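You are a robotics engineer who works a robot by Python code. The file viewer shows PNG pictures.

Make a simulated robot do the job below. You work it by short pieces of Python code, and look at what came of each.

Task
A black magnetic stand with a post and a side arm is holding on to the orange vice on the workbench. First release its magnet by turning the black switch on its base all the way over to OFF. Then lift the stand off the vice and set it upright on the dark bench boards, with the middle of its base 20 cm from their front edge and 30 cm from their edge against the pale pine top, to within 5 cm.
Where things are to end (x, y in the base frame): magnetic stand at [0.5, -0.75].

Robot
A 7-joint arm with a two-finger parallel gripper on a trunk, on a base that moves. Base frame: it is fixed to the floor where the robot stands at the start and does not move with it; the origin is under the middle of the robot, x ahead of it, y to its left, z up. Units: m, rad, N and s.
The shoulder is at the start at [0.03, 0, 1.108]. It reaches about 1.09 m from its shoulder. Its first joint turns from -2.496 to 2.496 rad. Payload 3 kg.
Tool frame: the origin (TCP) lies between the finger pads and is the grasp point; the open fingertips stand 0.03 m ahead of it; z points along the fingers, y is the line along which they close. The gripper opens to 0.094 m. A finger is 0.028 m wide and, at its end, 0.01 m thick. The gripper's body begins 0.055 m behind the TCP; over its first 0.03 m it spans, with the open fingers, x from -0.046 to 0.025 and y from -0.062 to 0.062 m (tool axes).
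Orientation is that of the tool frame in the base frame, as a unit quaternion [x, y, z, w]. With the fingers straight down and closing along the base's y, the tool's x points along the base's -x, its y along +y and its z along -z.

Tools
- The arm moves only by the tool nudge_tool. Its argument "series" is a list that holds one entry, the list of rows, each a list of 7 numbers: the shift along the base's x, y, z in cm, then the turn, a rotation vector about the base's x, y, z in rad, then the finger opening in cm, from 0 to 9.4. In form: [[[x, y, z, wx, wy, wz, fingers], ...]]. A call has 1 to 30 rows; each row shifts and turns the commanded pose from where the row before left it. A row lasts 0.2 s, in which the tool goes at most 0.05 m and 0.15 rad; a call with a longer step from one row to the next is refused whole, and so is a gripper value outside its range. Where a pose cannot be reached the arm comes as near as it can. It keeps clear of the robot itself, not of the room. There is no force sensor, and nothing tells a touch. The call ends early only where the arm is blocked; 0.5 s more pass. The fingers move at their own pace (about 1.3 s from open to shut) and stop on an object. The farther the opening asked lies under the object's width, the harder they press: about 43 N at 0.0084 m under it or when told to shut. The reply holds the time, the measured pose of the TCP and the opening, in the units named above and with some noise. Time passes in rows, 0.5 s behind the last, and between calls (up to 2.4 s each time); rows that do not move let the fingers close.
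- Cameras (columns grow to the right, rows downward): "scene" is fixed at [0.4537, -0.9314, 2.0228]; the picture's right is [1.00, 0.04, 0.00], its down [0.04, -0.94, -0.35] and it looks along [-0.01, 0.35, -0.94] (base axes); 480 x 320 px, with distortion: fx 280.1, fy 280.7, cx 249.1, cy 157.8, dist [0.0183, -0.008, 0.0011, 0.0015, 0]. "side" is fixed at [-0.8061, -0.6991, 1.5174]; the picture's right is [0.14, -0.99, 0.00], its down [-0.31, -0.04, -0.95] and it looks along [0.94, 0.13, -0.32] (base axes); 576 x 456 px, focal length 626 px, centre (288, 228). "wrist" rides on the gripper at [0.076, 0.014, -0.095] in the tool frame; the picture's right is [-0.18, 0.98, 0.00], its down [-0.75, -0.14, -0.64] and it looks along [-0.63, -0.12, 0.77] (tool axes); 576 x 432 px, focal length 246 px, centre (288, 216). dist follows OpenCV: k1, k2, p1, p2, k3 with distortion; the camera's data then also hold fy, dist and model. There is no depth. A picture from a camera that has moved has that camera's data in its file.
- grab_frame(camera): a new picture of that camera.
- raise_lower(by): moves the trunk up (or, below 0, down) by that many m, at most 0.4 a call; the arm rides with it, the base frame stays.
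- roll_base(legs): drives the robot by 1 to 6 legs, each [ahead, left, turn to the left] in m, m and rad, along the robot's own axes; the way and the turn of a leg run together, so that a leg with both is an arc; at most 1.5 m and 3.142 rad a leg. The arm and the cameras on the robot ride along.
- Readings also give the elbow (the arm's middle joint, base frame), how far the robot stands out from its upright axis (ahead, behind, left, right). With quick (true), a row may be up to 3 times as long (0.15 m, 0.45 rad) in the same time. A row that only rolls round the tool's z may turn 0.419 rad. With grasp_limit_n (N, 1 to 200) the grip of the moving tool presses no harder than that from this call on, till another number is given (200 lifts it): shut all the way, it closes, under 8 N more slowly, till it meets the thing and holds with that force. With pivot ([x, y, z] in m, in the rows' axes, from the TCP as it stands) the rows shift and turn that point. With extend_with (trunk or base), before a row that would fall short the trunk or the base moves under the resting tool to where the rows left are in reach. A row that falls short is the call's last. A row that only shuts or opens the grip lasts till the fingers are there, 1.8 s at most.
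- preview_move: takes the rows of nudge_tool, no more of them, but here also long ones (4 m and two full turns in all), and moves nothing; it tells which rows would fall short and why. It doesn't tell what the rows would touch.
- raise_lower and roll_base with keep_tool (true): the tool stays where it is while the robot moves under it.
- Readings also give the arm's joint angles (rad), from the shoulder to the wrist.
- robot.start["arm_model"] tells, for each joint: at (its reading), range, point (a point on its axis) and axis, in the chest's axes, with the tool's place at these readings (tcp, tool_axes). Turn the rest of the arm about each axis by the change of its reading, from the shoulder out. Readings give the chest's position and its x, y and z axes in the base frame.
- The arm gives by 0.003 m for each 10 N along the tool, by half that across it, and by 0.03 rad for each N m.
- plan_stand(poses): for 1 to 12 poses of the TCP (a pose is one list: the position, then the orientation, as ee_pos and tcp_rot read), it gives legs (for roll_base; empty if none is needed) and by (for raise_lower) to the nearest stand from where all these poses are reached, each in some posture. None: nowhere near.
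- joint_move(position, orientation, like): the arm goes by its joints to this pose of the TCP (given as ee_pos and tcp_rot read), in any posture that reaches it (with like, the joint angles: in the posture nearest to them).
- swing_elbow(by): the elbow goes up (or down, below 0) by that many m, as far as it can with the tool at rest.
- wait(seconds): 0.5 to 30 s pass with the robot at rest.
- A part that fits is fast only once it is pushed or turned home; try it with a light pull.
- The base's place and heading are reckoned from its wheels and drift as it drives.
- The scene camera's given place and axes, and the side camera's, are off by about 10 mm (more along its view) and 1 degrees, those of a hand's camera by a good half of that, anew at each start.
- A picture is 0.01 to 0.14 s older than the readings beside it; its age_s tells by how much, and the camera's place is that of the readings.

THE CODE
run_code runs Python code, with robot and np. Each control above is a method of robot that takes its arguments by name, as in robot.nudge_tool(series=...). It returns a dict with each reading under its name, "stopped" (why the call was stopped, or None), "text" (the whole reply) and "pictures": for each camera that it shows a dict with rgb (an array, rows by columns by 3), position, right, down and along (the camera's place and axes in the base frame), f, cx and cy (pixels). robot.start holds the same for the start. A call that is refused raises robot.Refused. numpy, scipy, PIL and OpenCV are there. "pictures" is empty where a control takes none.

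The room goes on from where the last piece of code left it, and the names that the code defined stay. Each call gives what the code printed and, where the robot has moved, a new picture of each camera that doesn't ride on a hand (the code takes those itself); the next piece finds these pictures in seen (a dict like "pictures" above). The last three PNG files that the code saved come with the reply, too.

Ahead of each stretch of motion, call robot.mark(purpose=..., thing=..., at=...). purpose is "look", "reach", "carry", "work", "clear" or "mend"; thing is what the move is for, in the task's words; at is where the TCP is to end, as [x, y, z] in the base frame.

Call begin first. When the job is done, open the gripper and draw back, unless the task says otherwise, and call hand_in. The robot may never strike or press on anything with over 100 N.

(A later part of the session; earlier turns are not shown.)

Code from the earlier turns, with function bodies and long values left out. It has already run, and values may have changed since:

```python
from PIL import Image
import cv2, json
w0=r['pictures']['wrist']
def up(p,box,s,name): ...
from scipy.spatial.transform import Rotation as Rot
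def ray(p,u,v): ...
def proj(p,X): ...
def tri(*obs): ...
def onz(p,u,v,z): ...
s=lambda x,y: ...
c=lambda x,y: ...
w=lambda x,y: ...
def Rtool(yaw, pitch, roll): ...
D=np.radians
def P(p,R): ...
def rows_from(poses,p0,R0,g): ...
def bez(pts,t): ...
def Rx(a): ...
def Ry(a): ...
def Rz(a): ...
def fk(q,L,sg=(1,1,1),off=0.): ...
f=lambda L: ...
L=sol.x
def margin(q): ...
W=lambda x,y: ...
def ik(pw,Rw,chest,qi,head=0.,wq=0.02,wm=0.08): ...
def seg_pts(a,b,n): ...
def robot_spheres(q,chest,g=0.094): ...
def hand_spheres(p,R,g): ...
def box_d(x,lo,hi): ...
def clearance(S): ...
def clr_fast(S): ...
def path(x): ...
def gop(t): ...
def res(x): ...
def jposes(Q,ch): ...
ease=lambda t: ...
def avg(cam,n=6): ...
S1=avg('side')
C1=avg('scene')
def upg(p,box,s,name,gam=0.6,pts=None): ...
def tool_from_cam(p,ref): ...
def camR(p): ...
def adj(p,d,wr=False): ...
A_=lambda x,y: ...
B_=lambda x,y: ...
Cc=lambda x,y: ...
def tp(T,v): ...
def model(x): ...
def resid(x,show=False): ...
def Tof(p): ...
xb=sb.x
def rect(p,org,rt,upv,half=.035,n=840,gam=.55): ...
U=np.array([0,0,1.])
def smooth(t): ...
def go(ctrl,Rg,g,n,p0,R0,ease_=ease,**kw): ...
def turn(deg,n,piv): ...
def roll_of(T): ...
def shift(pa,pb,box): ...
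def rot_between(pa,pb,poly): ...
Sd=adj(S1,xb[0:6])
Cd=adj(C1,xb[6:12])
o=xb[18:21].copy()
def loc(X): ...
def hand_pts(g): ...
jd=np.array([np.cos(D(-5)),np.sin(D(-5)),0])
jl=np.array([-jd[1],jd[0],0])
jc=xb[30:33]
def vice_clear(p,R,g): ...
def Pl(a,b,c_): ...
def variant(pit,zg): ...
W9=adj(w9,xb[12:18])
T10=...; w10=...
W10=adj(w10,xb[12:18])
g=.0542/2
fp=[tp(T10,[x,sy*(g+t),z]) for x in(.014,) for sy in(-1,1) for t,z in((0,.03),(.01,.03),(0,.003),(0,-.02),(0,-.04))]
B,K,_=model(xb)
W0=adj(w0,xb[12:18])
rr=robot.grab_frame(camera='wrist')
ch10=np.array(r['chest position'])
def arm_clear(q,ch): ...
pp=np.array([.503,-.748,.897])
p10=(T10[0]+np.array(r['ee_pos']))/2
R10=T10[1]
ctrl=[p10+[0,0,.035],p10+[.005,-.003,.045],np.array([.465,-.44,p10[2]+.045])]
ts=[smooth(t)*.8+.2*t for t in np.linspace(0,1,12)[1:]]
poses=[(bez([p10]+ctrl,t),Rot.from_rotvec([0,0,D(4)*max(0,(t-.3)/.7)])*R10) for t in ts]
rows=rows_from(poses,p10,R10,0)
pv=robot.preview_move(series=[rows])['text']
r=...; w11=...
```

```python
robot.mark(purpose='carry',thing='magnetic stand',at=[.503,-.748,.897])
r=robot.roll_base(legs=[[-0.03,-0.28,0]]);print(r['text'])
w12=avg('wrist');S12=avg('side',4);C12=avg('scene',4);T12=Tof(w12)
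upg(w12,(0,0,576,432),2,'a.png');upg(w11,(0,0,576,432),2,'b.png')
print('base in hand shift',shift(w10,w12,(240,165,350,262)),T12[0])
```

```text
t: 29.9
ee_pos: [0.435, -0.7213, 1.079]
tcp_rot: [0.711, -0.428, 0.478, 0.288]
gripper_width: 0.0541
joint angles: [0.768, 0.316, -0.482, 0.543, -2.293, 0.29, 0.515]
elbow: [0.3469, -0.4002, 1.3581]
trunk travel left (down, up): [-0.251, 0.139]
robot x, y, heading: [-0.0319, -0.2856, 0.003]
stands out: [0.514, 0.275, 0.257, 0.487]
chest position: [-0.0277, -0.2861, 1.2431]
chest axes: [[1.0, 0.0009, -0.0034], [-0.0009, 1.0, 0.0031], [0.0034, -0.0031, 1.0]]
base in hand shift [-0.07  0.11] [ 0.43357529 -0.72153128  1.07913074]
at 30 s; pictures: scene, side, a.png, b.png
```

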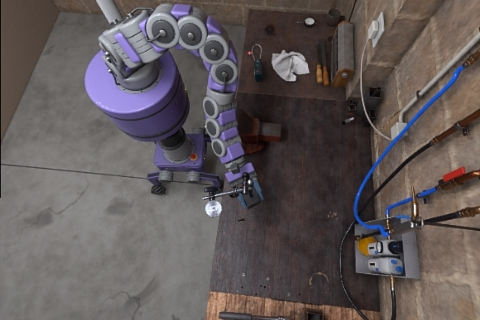

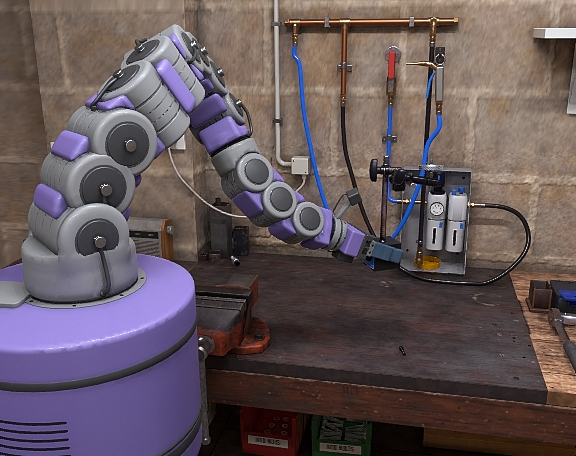

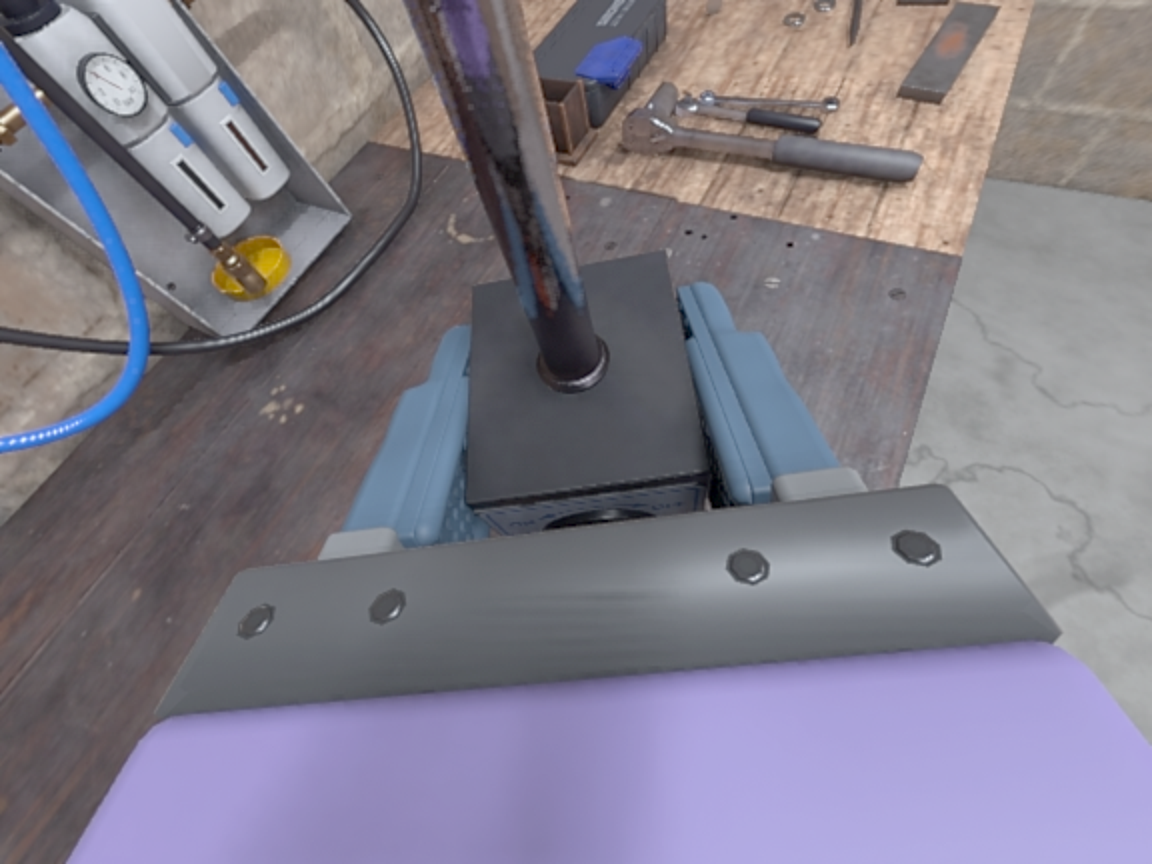

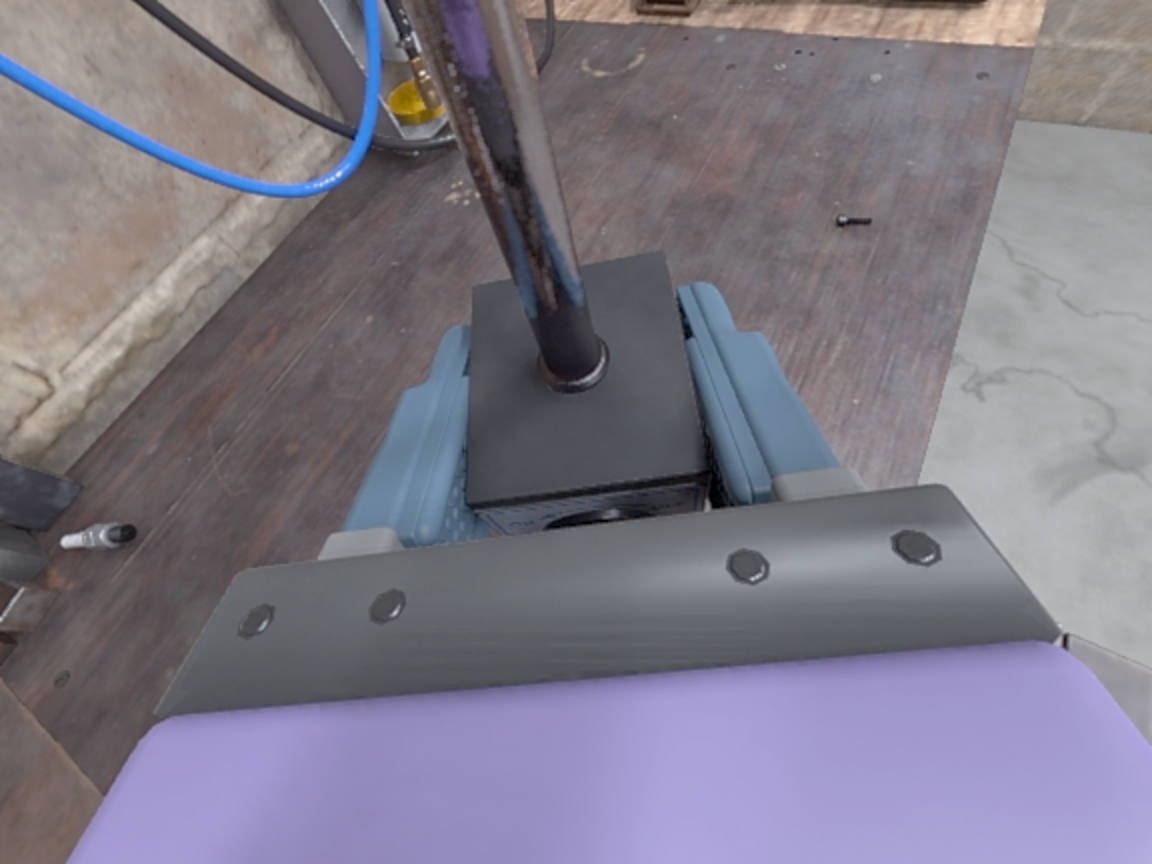

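```python
W11=adj(w11,xb[12:18]);W12=adj(w12,xb[12:18])
h=lambda p,x,y:(p,x/2-.5,y/2-.5)
print('screw1',tri(h(W11,983,76),h(W12,897,294),h(W0,183,288)),tri(h(W11,983,76),h(W12,897,294)))
print('screw2',tri(h(W11,876,78),h(W12,772,283)))
print('corner',tri(h(W11,1035,46),h(W12,963,255),h(W0,122,264)),tri(h(W11,1035,46),h(W12,963,255)))
print('spot',tri(h(W11,461,192),h(W12,282,403),h(W10,370,146),h(W0,500,511)))
print('hole',tri(h(W11,887,52),h(W12,790,244),h(W0,207,355)))
def handmask(p):
    m=np.ones((432,576),np.uint8)
    cv2.fillPoly(m,[(np.array([(0,864),(150,700),(225,560),(310,535),(390,380),(440,315),(465,275),(500,272),(395,0),(535,0),(590,252),(675,240),(720,275),(775,325),(865,475),(955,475),(1152,700),(1152,864)])/2).astype(np.int32)],0)
    return m
def ortho(p,z,box,res=.002,mask=None):
    xs=np.arange(box[0],box[1],res);ys=np.arange(box[2],box[3],res)
    X=np.stack(list(np.meshgrid(xs,ys))+[np.full((len(ys),len(xs)),z)],-1)
    uv=proj(p,X.reshape(-1,3)).reshape(len(ys),len(xs),2).astype(np.float32)
    im=cv2.remap(p['rgb'],uv[...,0],uv[...,1],cv2.INTER_LINEAR)
    m=cv2.remap(mask if mask is not None else np.ones(p['rgb'].shape[:2],np.uint8),uv[...,0],uv[...,1],cv2.INTER_NEAREST)
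    return im,m
def hp(im,m):
    a=im.astype(np.float32).mean(2);m=m.astype(np.float32)
    return (cv2.GaussianBlur(a*m,(0,0),1)/(cv2.GaussianBlur(m,(0,0),1)+1e-6)-cv2.GaussianBlur(a*m,(0,0),5)/(cv2.GaussianBlur(m,(0,0),5)+1e-6))*m
def sweep(pa,pb,box,zs,res=.002,ms=8):
    out=[]
    for z in zs:
        a,ma=ortho(pa,z,box,res,handmask(pa));b,mb=ortho(pb,z,box,res,handmask(pb))
        A=hp(a,ma);Bq=hp(b,mb)
        Ap=cv2.copyMakeBorder(A,ms,ms,ms,ms,cv2.BORDER_CONSTANT,value=0);Mp=cv2.copyMakeBorder(ma.astype(np.float32),ms,ms,ms,ms,cv2.BORDER_CONSTANT,value=0)
        cc=cv2.matchTemplate(Ap,Bq,cv2.TM_CCORR)/np.sqrt(cv2.matchTemplate(Ap*Ap,mb.astype(np.float32),cv2.TM_CCORR)*cv2.matchTemplate(Mp,Bq*Bq,cv2.TM_CCORR)+1e-6)
        i,j=np.unravel_index(cc.argmax(),cc.shape);out.append((round(z,3),round(float(cc[ms,ms]),2),round(float(cc.max()),2),int(j-ms),int(i-ms)))
    return out
print(sweep(W10,W11,(.36,.78,-.9,-.5),np.arange(.845,.875,.003)))
print(sweep(W11,W12,(.33,.78,-1.02,-.6),np.arange(.845,.875,.003)))
zb=.859
for p_,pts_ in((W11,[(1035,46),(990,215),(920,478),(530,19)]),(W12,[(963,255),(900,482),(370,143),(570,178)]),(W10,[(905,10),(797,385)])):
    print([onz(*h(p_,*uv),zb)[:2] for uv in pts_])
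```

```text
screw1 (array([ 0.3255, -0.9848,  0.8619]), [0.0013, 0.0017, 0.0011]) (array([ 0.3235, -0.9926,  0.8562]), [0.0, 0.0])
screw2 (array([ 0.4137, -0.9807,  0.857 ]), [0.0002, 0.0002])
corner (array([ 0.2883, -1.0306,  0.8638]), [0.001, 0.0025, 0.0016]) (array([ 0.2854, -1.0415,  0.8573]), [0.0004, 0.0004])
spot (array([ 0.7789, -0.7476,  0.8541]), [0.0028, 0.0018, 0.0037, 0.0041])
hole (array([ 0.4105, -1.018 ,  0.8617]), [0.0009, 0.0021, 0.0012])
[(np.float64(0.845), 0.81, 0.93, 1, -1), (np.float64(0.848), 0.89, 0.9, 1, 0), (np.float64(0.851), 0.92, 0.92, 0, 0), (np.float64(0.854), 0.87, 0.87, 0, 1), (np.float64(0.857), 0.77, 0.88, -1, 1), (np.float64(0.86), 0.64, 0.85, -1, 1), (np.float64(0.863), 0.44, 0.84, -2, 2), (np.float64(0.866), 0.29, 0.8, -2, 2), (np.float64(0.869), 0.18, 0.79, -3, 3), (np.float64(0.872), 0.08, 0.77, -3, 3), (np.float64(0.875), 0.02, 0.74, -4, 4)]
[(np.float64(0.845), 0.11, 0.95, 0, -5), (np.float64(0.848), 0.34, 0.93, 0, -3), (np.float64(0.851), 0.64, 0.94, 0, -2), (np.float64(0.854), 0.87, 0.94, 1, -1), (np.float64(0.857), 0.9, 0.94, 1, 0), (np.float64(0.86), 0.69, 0.94, 1, 2), (np.float64(0.863), 0.36, 0.95, 1, 3), (np.float64(0.866), 0.1, 0.95, 1, 4), (np.float64(0.869), -0.05, 0.92, 1, 5), (np.float64(0.872), -0.07, 0.9, 1, 7), (np.float64(0.875), -0.04, 0.83, 2, 8)]
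[array([ 0.2866, -1.038 ]), array([ 0.3041, -0.8049]), array([ 0.3223, -0.5626]), array([ 0.851 , -1.0732])]
[array([ 0.2856, -1.0397]), array([ 0.3005, -0.8376]), array([ 0.9031, -1.0801]), array([ 0.6324, -1.0662])]
[array([ 0.2909, -0.969 ]), array([ 0.3232, -0.5444])]
at 30 s; pictures: none, as the robot has not moved
```

```python
p12=(T12[0]+np.array(r['ee_pos']))/2;R12=T12[1]
print('rot since grip',np.degrees((R12*R10.inv()).as_rotvec()))
Rp=Rot.from_rotvec([0,0,D(9)])*R10
off=R10.inv().apply(Pl(.001,.030,0)-p10)   # bottom middle of the base in the tool frame
goal=np.array([.504,-.752,.854])
pl=goal-Rp.apply(off);print(off,pl)
q,e=ik(pl,Rp,np.array(r['chest position']),np.array(r['joint angles']),wq=.05);print(q.round(2),e,arm_clear(q,np.array(r['chest position'])))
robot.mark(purpose='carry',thing='magnetic stand',at=[float(v) for v in pl])
r=go([np.r_[pl[:2],1.04],np.r_[pl[:2],.98],pl+[0,0,.02]],Rp,0,16,p12,R12,ease_=lambda t:.2*t+.8*smooth(t))
w13=avg('wrist');S13=avg('side',4);C13=avg('scene',4);T13=Tof(w13)
upg(w13,(0,0,576,432),2,'a.png');upg(S13,(190,170,470,370),4,'c.png')
print('base in hand shift',shift(w10,w13,(240,165,350,262)),T13[0],np.degrees((T13[1]*Rp.inv()).as_rotvec()))
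W13=adj(w13,xb[12:18])
print(sweep(W12,W13,(.33,.75,-1.0,-.6),np.arange(.848,.862,.002)))
```

```text
rot since grip [0.19561417 0.05591152 4.11076126]
[-0.03310499  0.00077837  0.01687431] [ 0.50300018 -0.74885153  0.89101859]
[ 1.02  0.53 -0.34  0.35 -2.43  0.37 -0.11] 0.0008581490006495159 0.09832485814225607
t: 34.0
ee_pos: [0.502, -0.7484, 0.9102]
tcp_rot: [0.727, -0.4, 0.489, 0.268]
gripper_width: 0.0541
joint angles: [1.068, 0.508, -0.414, 0.368, -2.346, 0.358, -0.07]
elbow: [0.3406, -0.5194, 1.2229]
joints allow a turn about the tool's z of: [3.316, -2.967]
trunk travel left (down, up): [-0.251, 0.139]
robot x, y, heading: [-0.0348, -0.2806, 0.007]
stands out: [0.583, 0.275, 0.257, 0.516]
chest position: [-0.0274, -0.2862, 1.2432]
chest axes: [[1.0, 0.001, -0.0036], [-0.0009, 1.0, 0.0037], [0.0036, -0.0037, 1.0]]
base in hand shift [-0.13  0.19] [ 0.50145017 -0.7485685   0.91087591] [ 0.0673526  -0.12614708 -0.22445213]
[(np.float64(0.848), 0.28, 0.51, 1, 4), (np.float64(0.85), 0.35, 0.57, 1, 4), (np.float64(0.852), 0.46, 0.65, 0, 3), (np.float64(0.854), 0.59, 0.76, -1, 2), (np.float64(0.856), 0.75, 0.86, -1, 1), (np.float64(0.858), 0.88, 0.92, -1, 1), (np.float64(0.86), 0.91, 0.91, 0, 0), (np.float64(0.862), 0.84, 0.84, 0, 0)]
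at 34 s; pictures: scene, side, a.png, c.png
```

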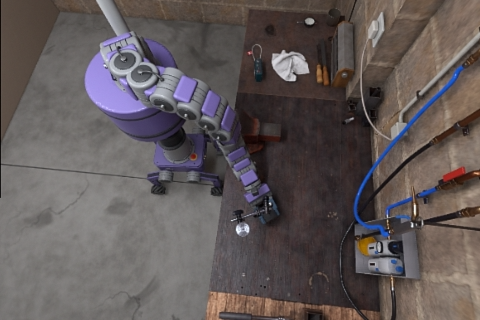

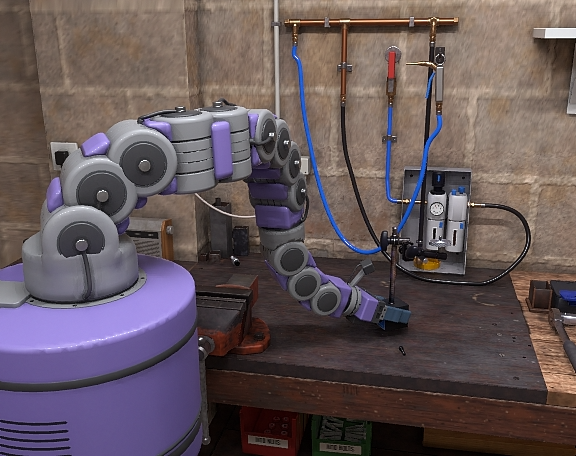

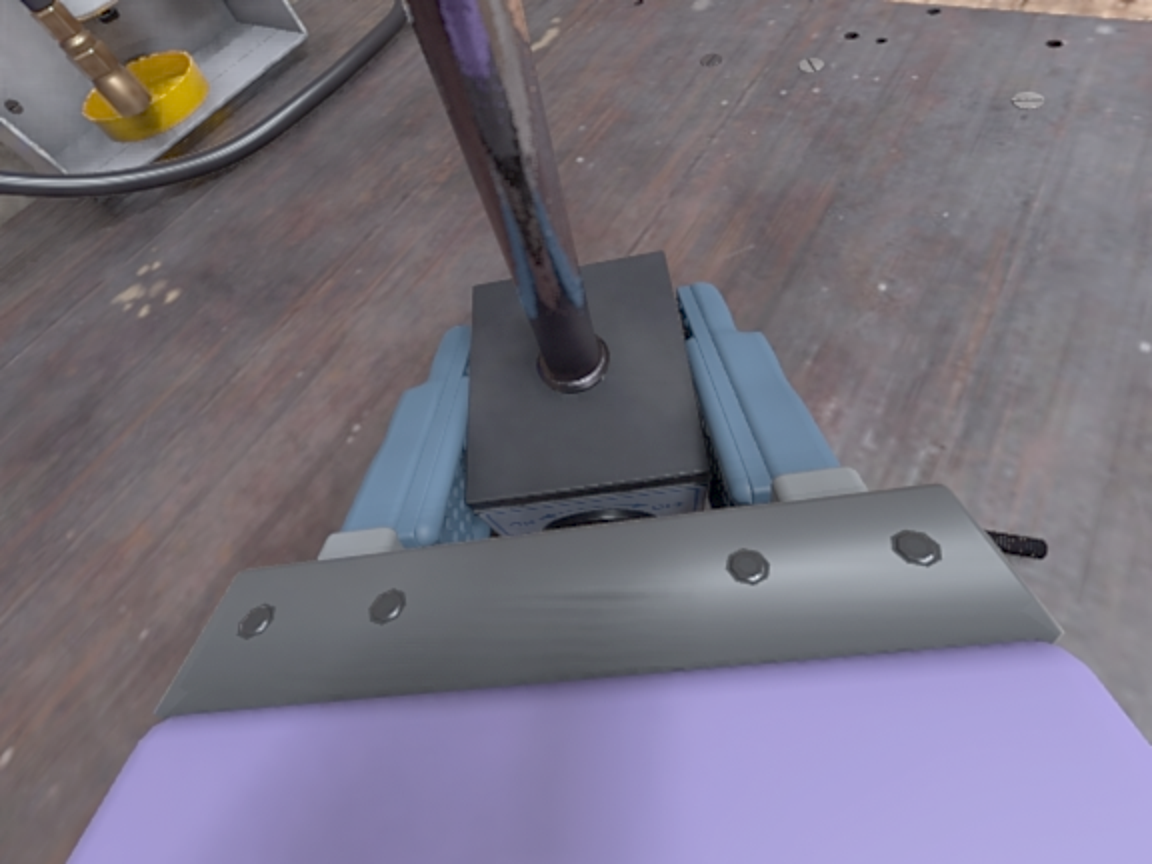

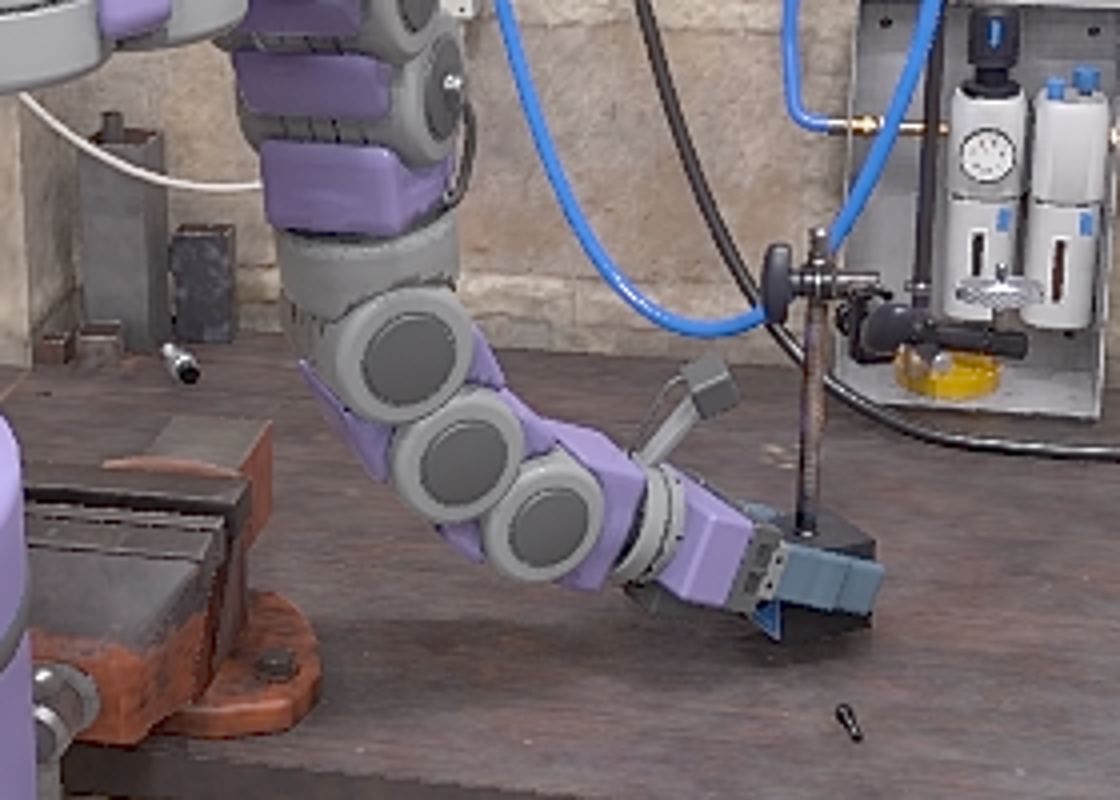

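```python
gap=(W13['position'][2]-.859)-(W10['position'][2]-o[2]);print('gap',gap)
dn=float(np.clip(gap,.013,.017))+.0025
prof=np.diff([0,.2,.45,.67,.82,.92,1.0])
robot.mark(purpose='carry',thing='magnetic stand',at=[.503,-.749,float(T13[0][2]-gap)])
r=robot.nudge_tool(series=[[[float(.1*a),float(-.05*a),float(-dn*100*a),0,0,0,0] for a in prof]]);print(dn,r['text'])
w14=avg('wrist');S14=avg('side',4);T14=Tof(w14);W14=adj(w14,xb[12:18])
print('base in hand shift',shift(w13,w14,(240,165,350,262)),T14[0],np.degrees((T14[1]*T13[1].inv()).as_rotvec()))
print('side shift of base',shift(S13,S14,(378,303,412,326)),'expected for full drop',proj(Sd,T13[0]-[0,0,dn])-proj(Sd,T13[0]))
print(sweep(W12,W14,(.33,.75,-1.0,-.6),np.arange(.854,.866,.002)), 'cam above base bottom',W10['position'][2]-o[2],W14['position'][2])
upg(w14,(0,0,576,432),2,'a.png');upg(S14,(330,220,470,360),7,'c.png')
```

```text
gap 0.014303149138037319
0.016803149138037318 t: 35.4
ee_pos: [0.5033, -0.7498, 0.9009]
tcp_rot: [0.727, -0.399, 0.49, 0.27]
gripper_width: 0.0541
joint angles: [1.075, 0.524, -0.4, 0.358, -2.368, 0.361, -0.105]
elbow: [0.3344, -0.5231, 1.2072]
joints allow a turn about the tool's z of: [3.491, -2.967]
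trunk travel left (down, up): [-0.251, 0.139]
robot x, y, heading: [-0.0348, -0.2805, 0.007]
stands out: [0.584, 0.275, 0.257, 0.516]
chest position: [-0.0287, -0.2829, 1.2448]
chest axes: [[1.0, 0.001, -0.0027], [-0.0009, 1.0, 0.0028], [0.0027, -0.0028, 1.0]]
base in hand shift [-0.02 -0.02] [ 0.5031211  -0.74826192  0.90021934] [-0.04713029  0.12041521 -0.00800924]
Traceback (most recent call last):
  File "code33", line 9, in <module>
    print('side shift of base',shift(S13,S14,(378,303,412,326)),'expected for full drop',proj(Sd,T13[0]-[0,0,dn])-proj(Sd,T13[0]))
                               ~~~~~^^^^^^^^^^^^^^^^^^^^^^^^^^^
  File "code19", line 6, in shift
    _,M=cv2.findTransformECC(t,b,M,cv2.MOTION_TRANSLATION,(3,100,1e-5),None,1)
        ~~~~~~~~~~~~~~~~~~~~^^^^^^^^^^^^^^^^^^^^^^^^^^^^^^^^^^^^^^^^^^^^^^^^^^
cv2.error: OpenCV(4.12.0) /io/opencv/modules/video/src/ecc.cpp:589: error: (-7:Iterations do not converge) The algorithm stopped before its convergence. The correlation is going to be minimized. Images may be uncorrelated or non-overlapped in function 'findTransformECC'
at 35 s; pictures: scene, side
```

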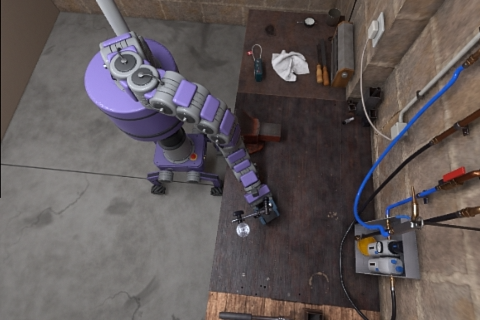

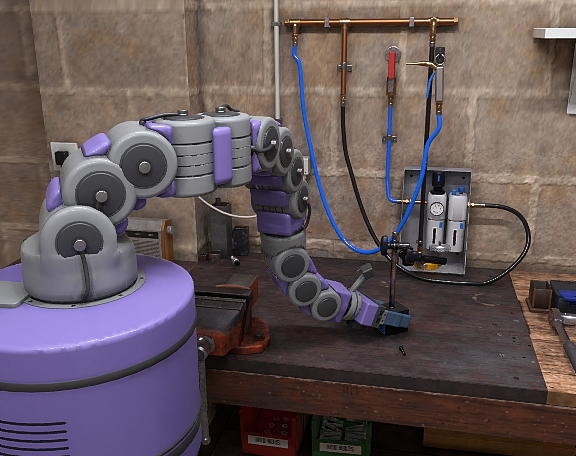

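```python
print(sweep(W12,W14,(.33,.75,-1.0,-.6),np.arange(.854,.868,.002)), 'cam above base bottom',W10['position'][2]-o[2],W14['position'][2])
print(sweep(W12,W14,(.42,.62,-.88,-.68),np.arange(.854,.868,.002)))
upg(w14,(0,0,576,432),2,'a.png');upg(S14,(330,220,470,360),7,'c.png');upg(S13,(330,220,470,360),7,'b.png')
print(np.degrees((T14[1]*R10.inv()).as_rotvec()))
```

```text
[(np.float64(0.854), 0.53, 0.76, -1, 2), (np.float64(0.856), 0.7, 0.87, -1, 1), (np.float64(0.858), 0.81, 0.93, -1, 0), (np.float64(0.86), 0.83, 0.92, -1, 0), (np.float64(0.862), 0.76, 0.81, -1, -1), (np.float64(0.864), 0.62, 0.66, 0, -1), (np.float64(0.866), 0.33, 0.47, 2, -1), (np.float64(0.868), 0.19, 0.39, 3, 0)] cam above base bottom 0.14123348856447826 1.0039304665751656
[(np.float64(0.854), 0.0, 0.0, -8, -8), (np.float64(0.856), 0.0, 0.0, -8, -8), (np.float64(0.858), 0.0, 0.0, -8, -8), (np.float64(0.86), 0.0, 0.0, -8, -8), (np.float64(0.862), 0.0, 0.0, -8, -8), (np.float64(0.864), 0.0, 0.0, -8, -8), (np.float64(0.866), 0.0, 0.0, -8, -8), (np.float64(0.868), 0.0, 0.0, -8, -8)]
[ 1.94777402e-02 -7.38570957e-03  8.76751984e+00]
at 35 s; pictures: a.png, c.png, b.png
```

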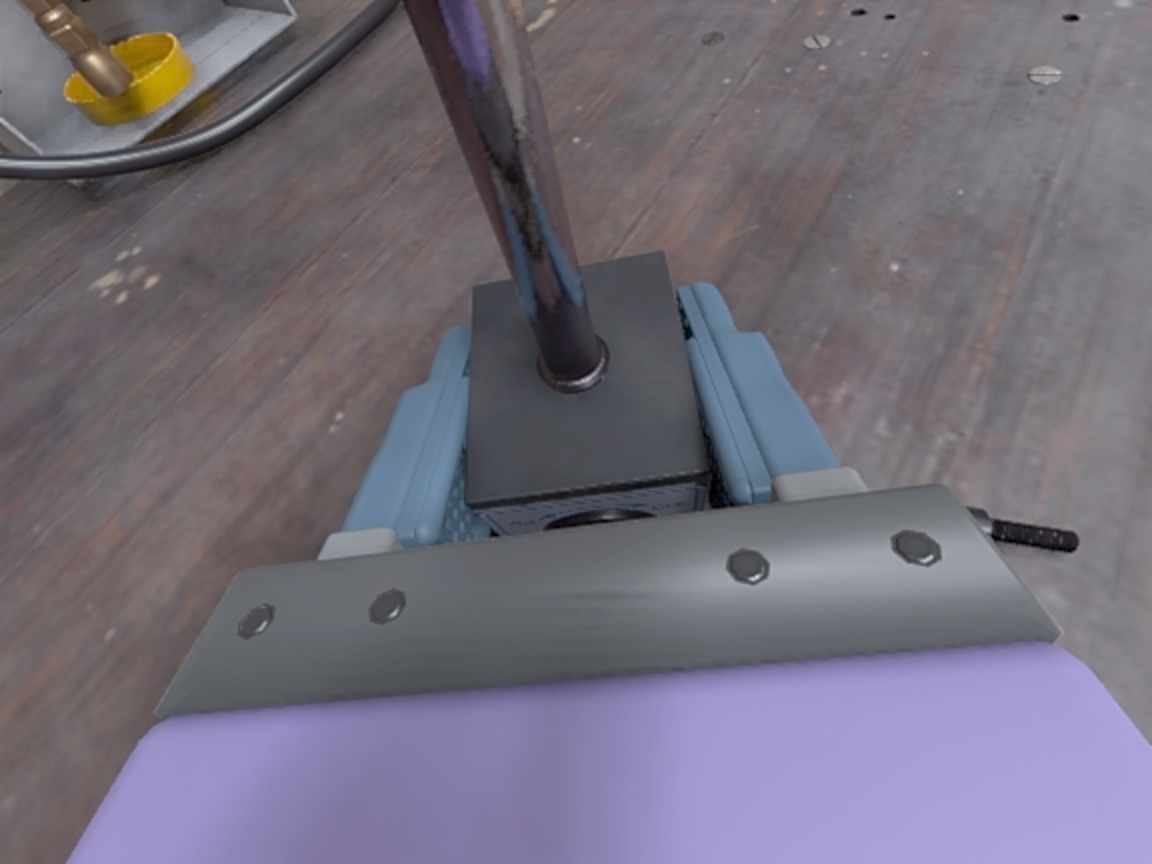

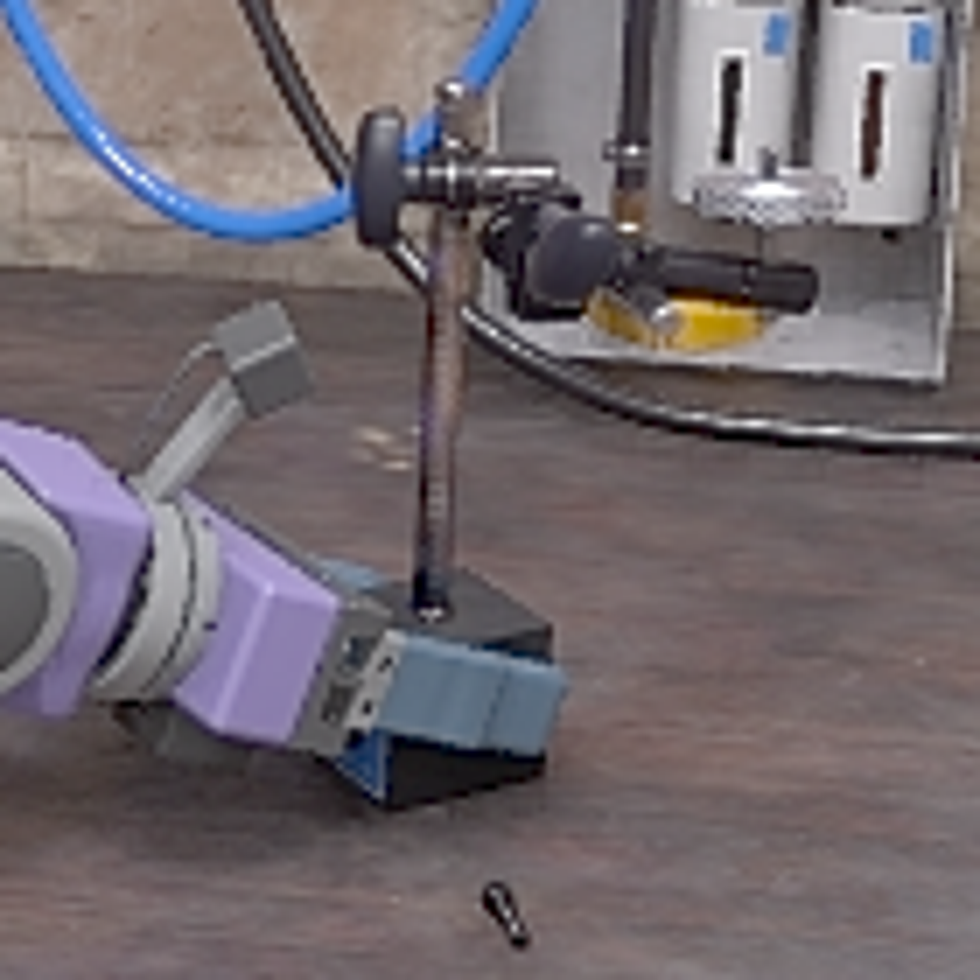

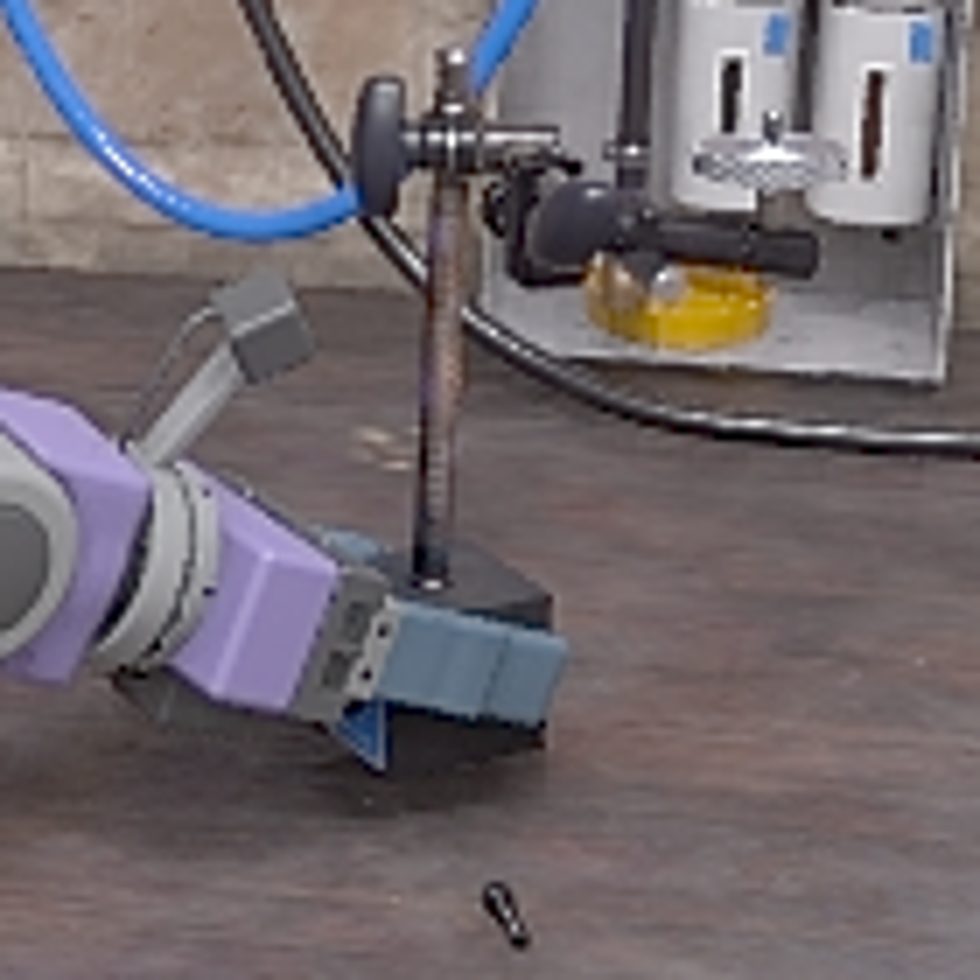

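```python
p14=(T14[0]+np.array(r['ee_pos']))/2;R14=T14[1]
zt=R14.apply([0,0,1]);fh=np.array([zt[0],zt[1],0]);fh/=np.linalg.norm(fh)
end=p14-fh*.115+U*.085
ctrl=[p14-fh*.05+U*.012,p14-fh*.10+U*.04,end]
ts=[.2*t+.8*smooth(t) for t in np.linspace(0,1,11)[1:]]
poses=[(bez([p14]+ctrl,t),R14) for t in ts]
q=np.array(r['joint angles']);chh=np.array(r['chest position']);cl=[]
for p_,R_ in poses:
    q,e=ik(p_,R_,chh,q,wq=.1);cl.append((round(float(arm_clear(q,chh)),3),round(float(margin(q).min()),2)))
print(cl)
rows=rows_from(poses,p14,R14,7.6)
pv=robot.preview_move(series=[[[0,0,.4,0,0,0,7.6]]+rows])['text'];print(pv)
if pv.startswith('every') and min(a for a,b in cl)>.085:
    robot.mark(purpose='clear',thing='magnetic stand',at=[float(v) for v in end])
    r=robot.nudge_tool(series=[[[0,0,.4,0,0,0,7.6],[0,0,0,0,0,0,7.6],[0,0,0,0,0,0,7.6],[0,0,0,0,0,0,7.6]]+rows]);print(r['text'])
    w15=avg('wrist');S15=avg('side',4);C15=avg('scene',4);T15=Tof(w15);W15=adj(w15,xb[12:18])
    upg(w15,(0,0,576,432),2,'a.png');upg(S15,(330,220,470,360),7,'c.png');upg(w15,(230,90,350,210),8,'b.png')
```

```text
[(0.097, 0.09), (0.088, 0.09), (0.078, 0.1), (0.07, 0.1), (0.066, 0.11), (0.064, 0.11), (0.065, 0.11), (0.069, 0.12), (0.074, 0.12), (0.077, 0.12)]
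every row is in reach
at 35 s; pictures: scene, side
```

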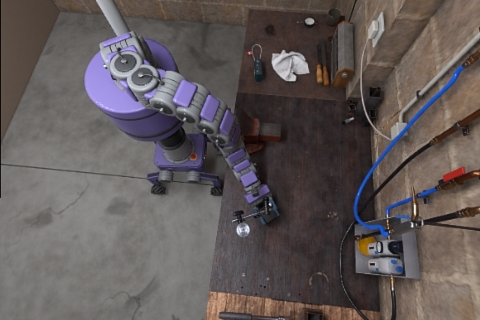

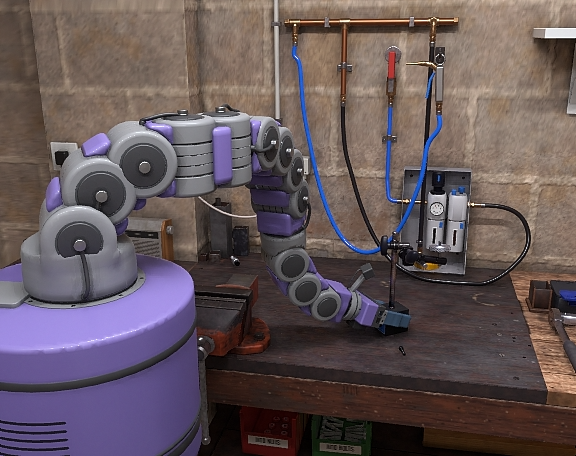

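```python
end=p14-fh*.105+U*.125
ctrl=[p14-fh*.03+U*.028,p14-fh*.06+U*.08,end]
poses=[(bez([p14]+ctrl,t),R14) for t in ts]
q=np.array(r['joint angles']);chh=np.array(r['chest position']);cl=[]
for p_,R_ in poses:
    q,e=ik(p_,R_,chh,q,wq=.1);cl.append((round(float(arm_clear(q,chh)),3),round(float(margin(q).min()),2)))
print(cl)
rows=rows_from(poses,p14,R14,7.6)
pv=robot.preview_move(series=[[[0,0,.4,0,0,0,7.6]]+rows])['text'];print(pv)
if pv.startswith('every') and min(a for a,b in cl)>.085:
    robot.mark(purpose='clear',thing='magnetic stand',at=[float(v) for v in end])
    r=robot.nudge_tool(series=[[[0,0,.4,0,0,0,7.6],[0,0,0,0,0,0,7.6],[0,0,0,0,0,0,7.6],[0,0,0,0,0,0,7.6]]+rows]);print(r['text'])
    w15=avg('wrist');S15=avg('side',4);C15=avg('scene',4);T15=Tof(w15);W15=adj(w15,xb[12:18])
    upg(w15,(0,0,576,432),2,'a.png');upg(S15,(330,220,470,360),7,'c.png');upg(C15,(190,160,310,320),6,'b.png')
```

```text
[(0.099, 0.09), (0.096, 0.09), (0.093, 0.1), (0.093, 0.1), (0.096, 0.1), (0.1, 0.11), (0.104, 0.11), (0.108, 0.11), (0.113, 0.11), (0.116, 0.1)]
every row is in reach
t: 39.3
ee_pos: [0.4454, -0.6603, 1.0234]
tcp_rot: [0.729, -0.395, 0.49, 0.267]
gripper_width: 0.0763
joint angles: [0.658, 0.367, -0.501, 0.553, -2.199, 0.332, 0.564]
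elbow: [0.3577, -0.3526, 1.3037]
joints allow a turn about the tool's z of: [2.967, -3.491]
trunk travel left (down, up): [-0.251, 0.139]
robot x, y, heading: [-0.0348, -0.2806, 0.007]
stands out: [0.537, 0.275, 0.257, 0.434]
chest position: [-0.0285, -0.2829, 1.241]
chest axes: [[1.0, 0.001, -0.0023], [-0.001, 1.0, 0.0009], [0.0023, -0.0009, 1.0]]
at 39 s; pictures: scene, side, a.png, c.png, b.png
```

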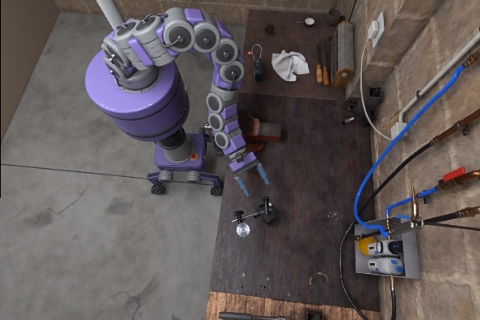

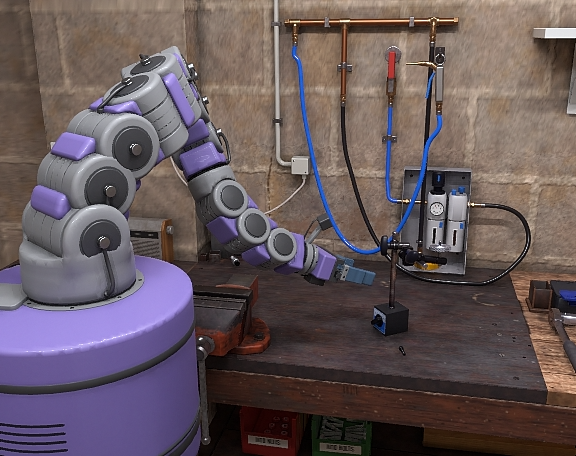

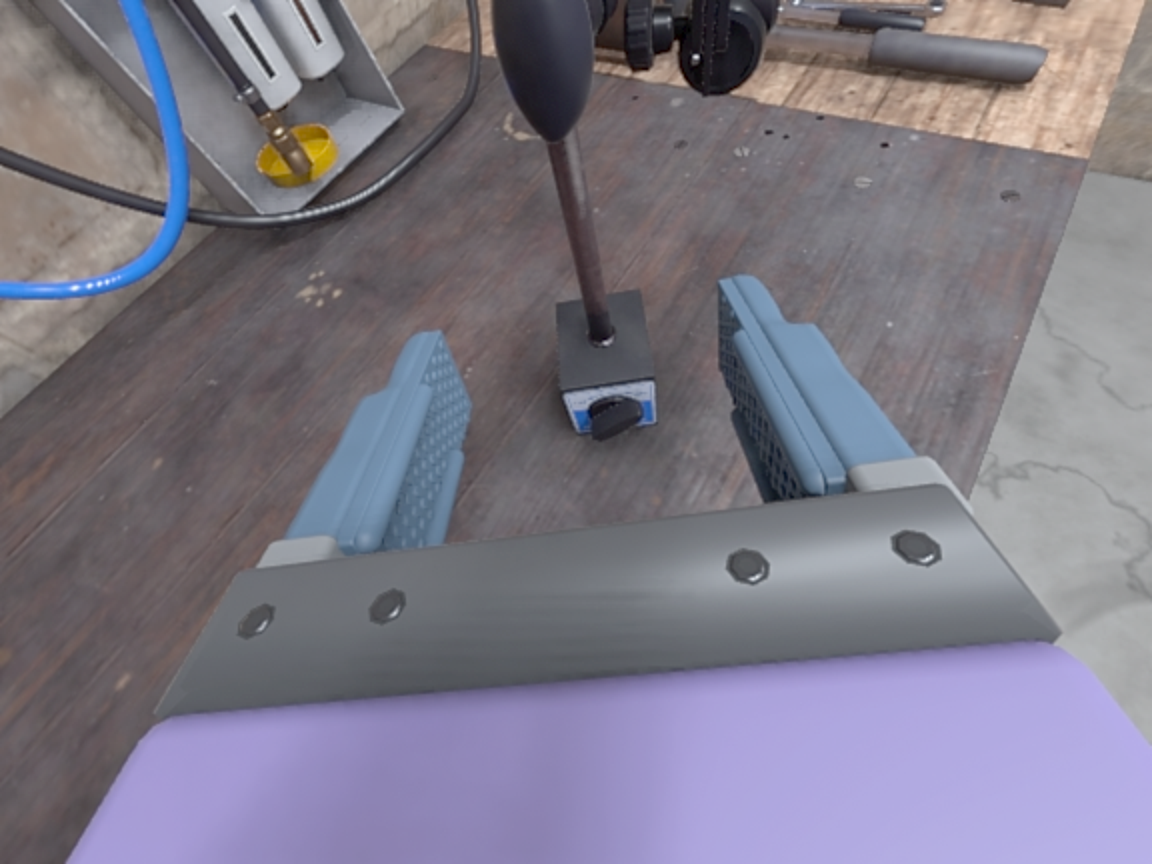

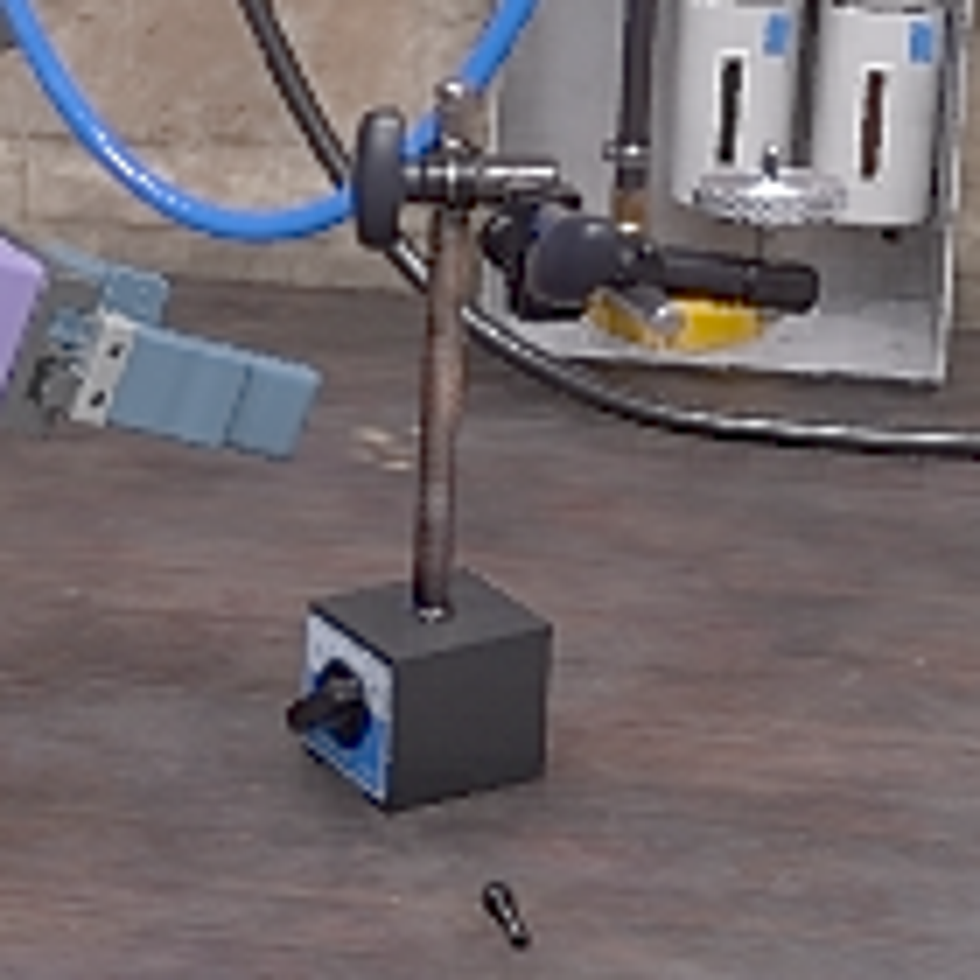

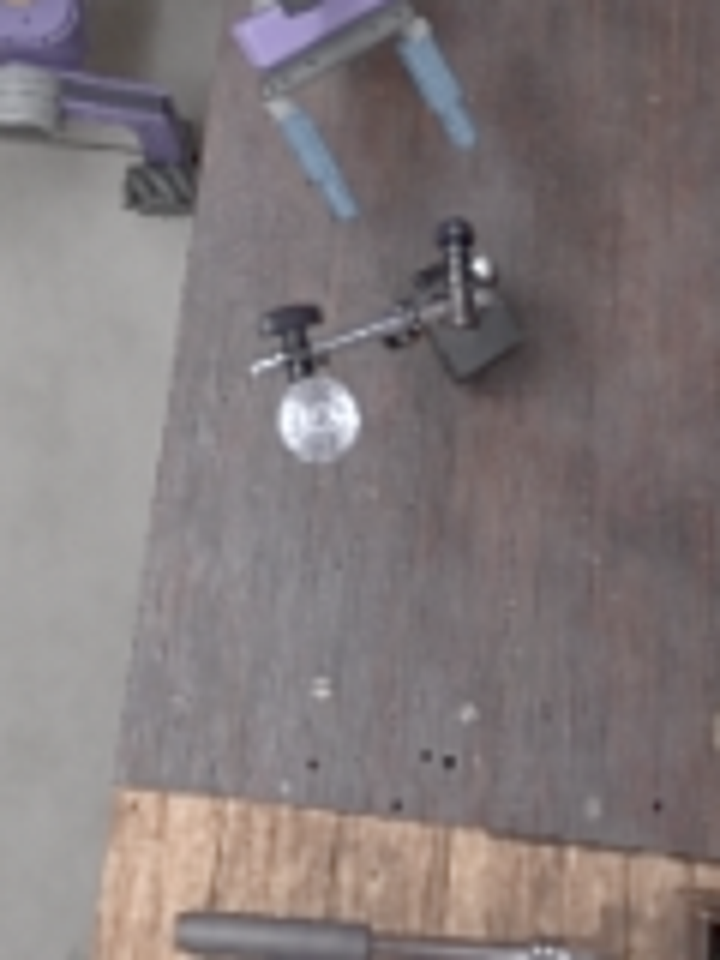

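```python
zb=.861
cs=np.array([onz(*h(W15,*uv),zb+.0527) for uv in[(556,303),(640,290),(655,378),(561,391)]]);m_=cs.mean(0)
cn=onz(*h(W15,1089,159),zb);fe=onz(*h(W15,972,495),zb);pe=onz(*h(W15,430,45),zb)
def dl(p,a,b): d=(b-a)[:2];d/=np.linalg.norm(d);v=(p-a)[:2];return abs(v[0]*d[1]-v[1]*d[0])
print('middle',m_,'front edge',dl(m_,cn,fe),'pine edge',dl(m_,cn,pe))
print('side+scene',tri((Sd,330+432/7-.5,220+608/7-.5),(adj(C15,xb[6:12]),190+472/6-.5,160+335/6-.5)))
rt2=cs[2]-cs[3];rt2/=np.linalg.norm(rt2);f2=np.cross(U,rt2)
kc=(cs[2]+cs[3])/2-U*.024-f2*.012
Image.fromarray(rect(W15,kc,rt2,U)).save('b.png')
d=np.abs(S15['rgb'].astype(int)-S1['rgb'].astype(int)).mean(2)
Image.fromarray(np.hstack([C1['rgb'],C15['rgb']])).resize((1440,480)).save('a.png')
```

```text
middle [ 0.503175 -0.75155   0.9137  ] front edge 0.19510114286235658 pine edge 0.29730722789938835
side+scene (array([ 0.5081, -0.7529,  0.9175]), [0.006, 0.006])
at 39 s; pictures: b.png, a.png
```

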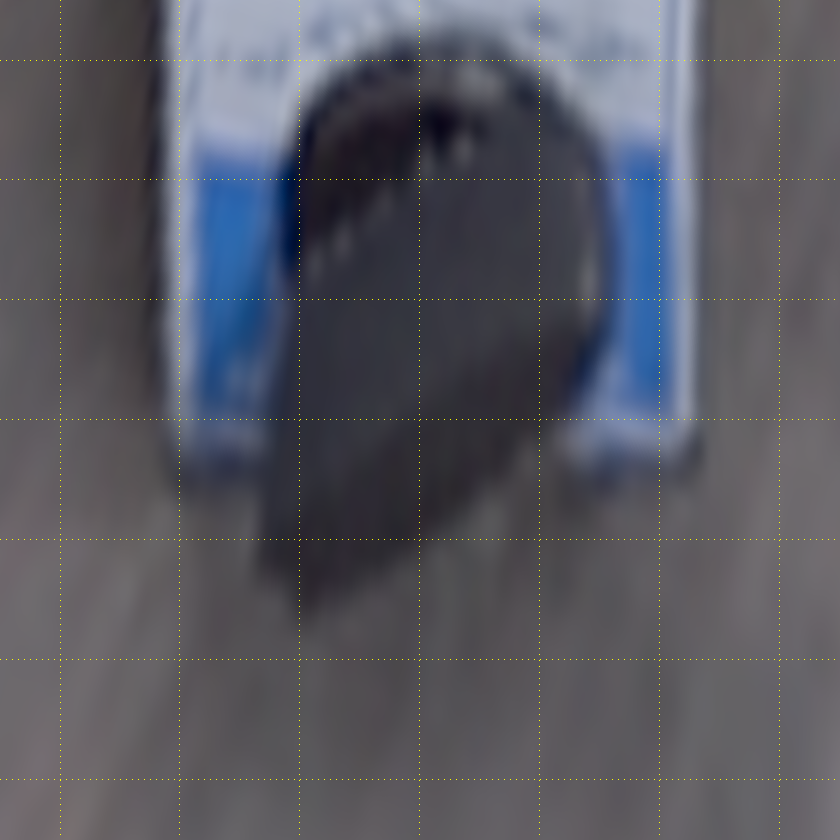

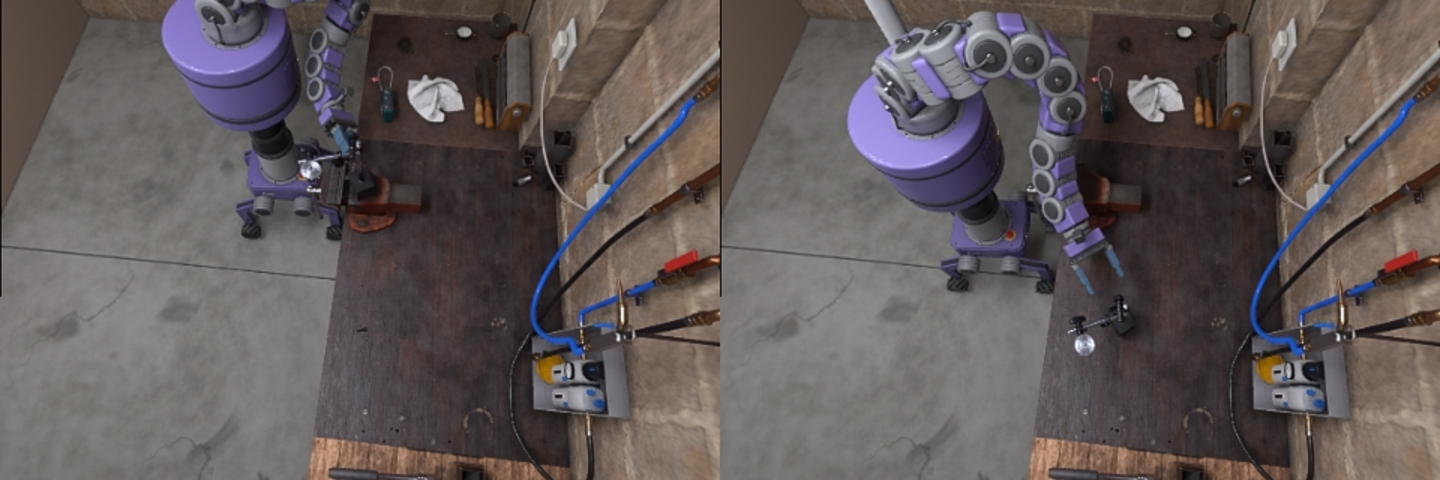

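Request:
hand_in()

```text
Handed in.
```

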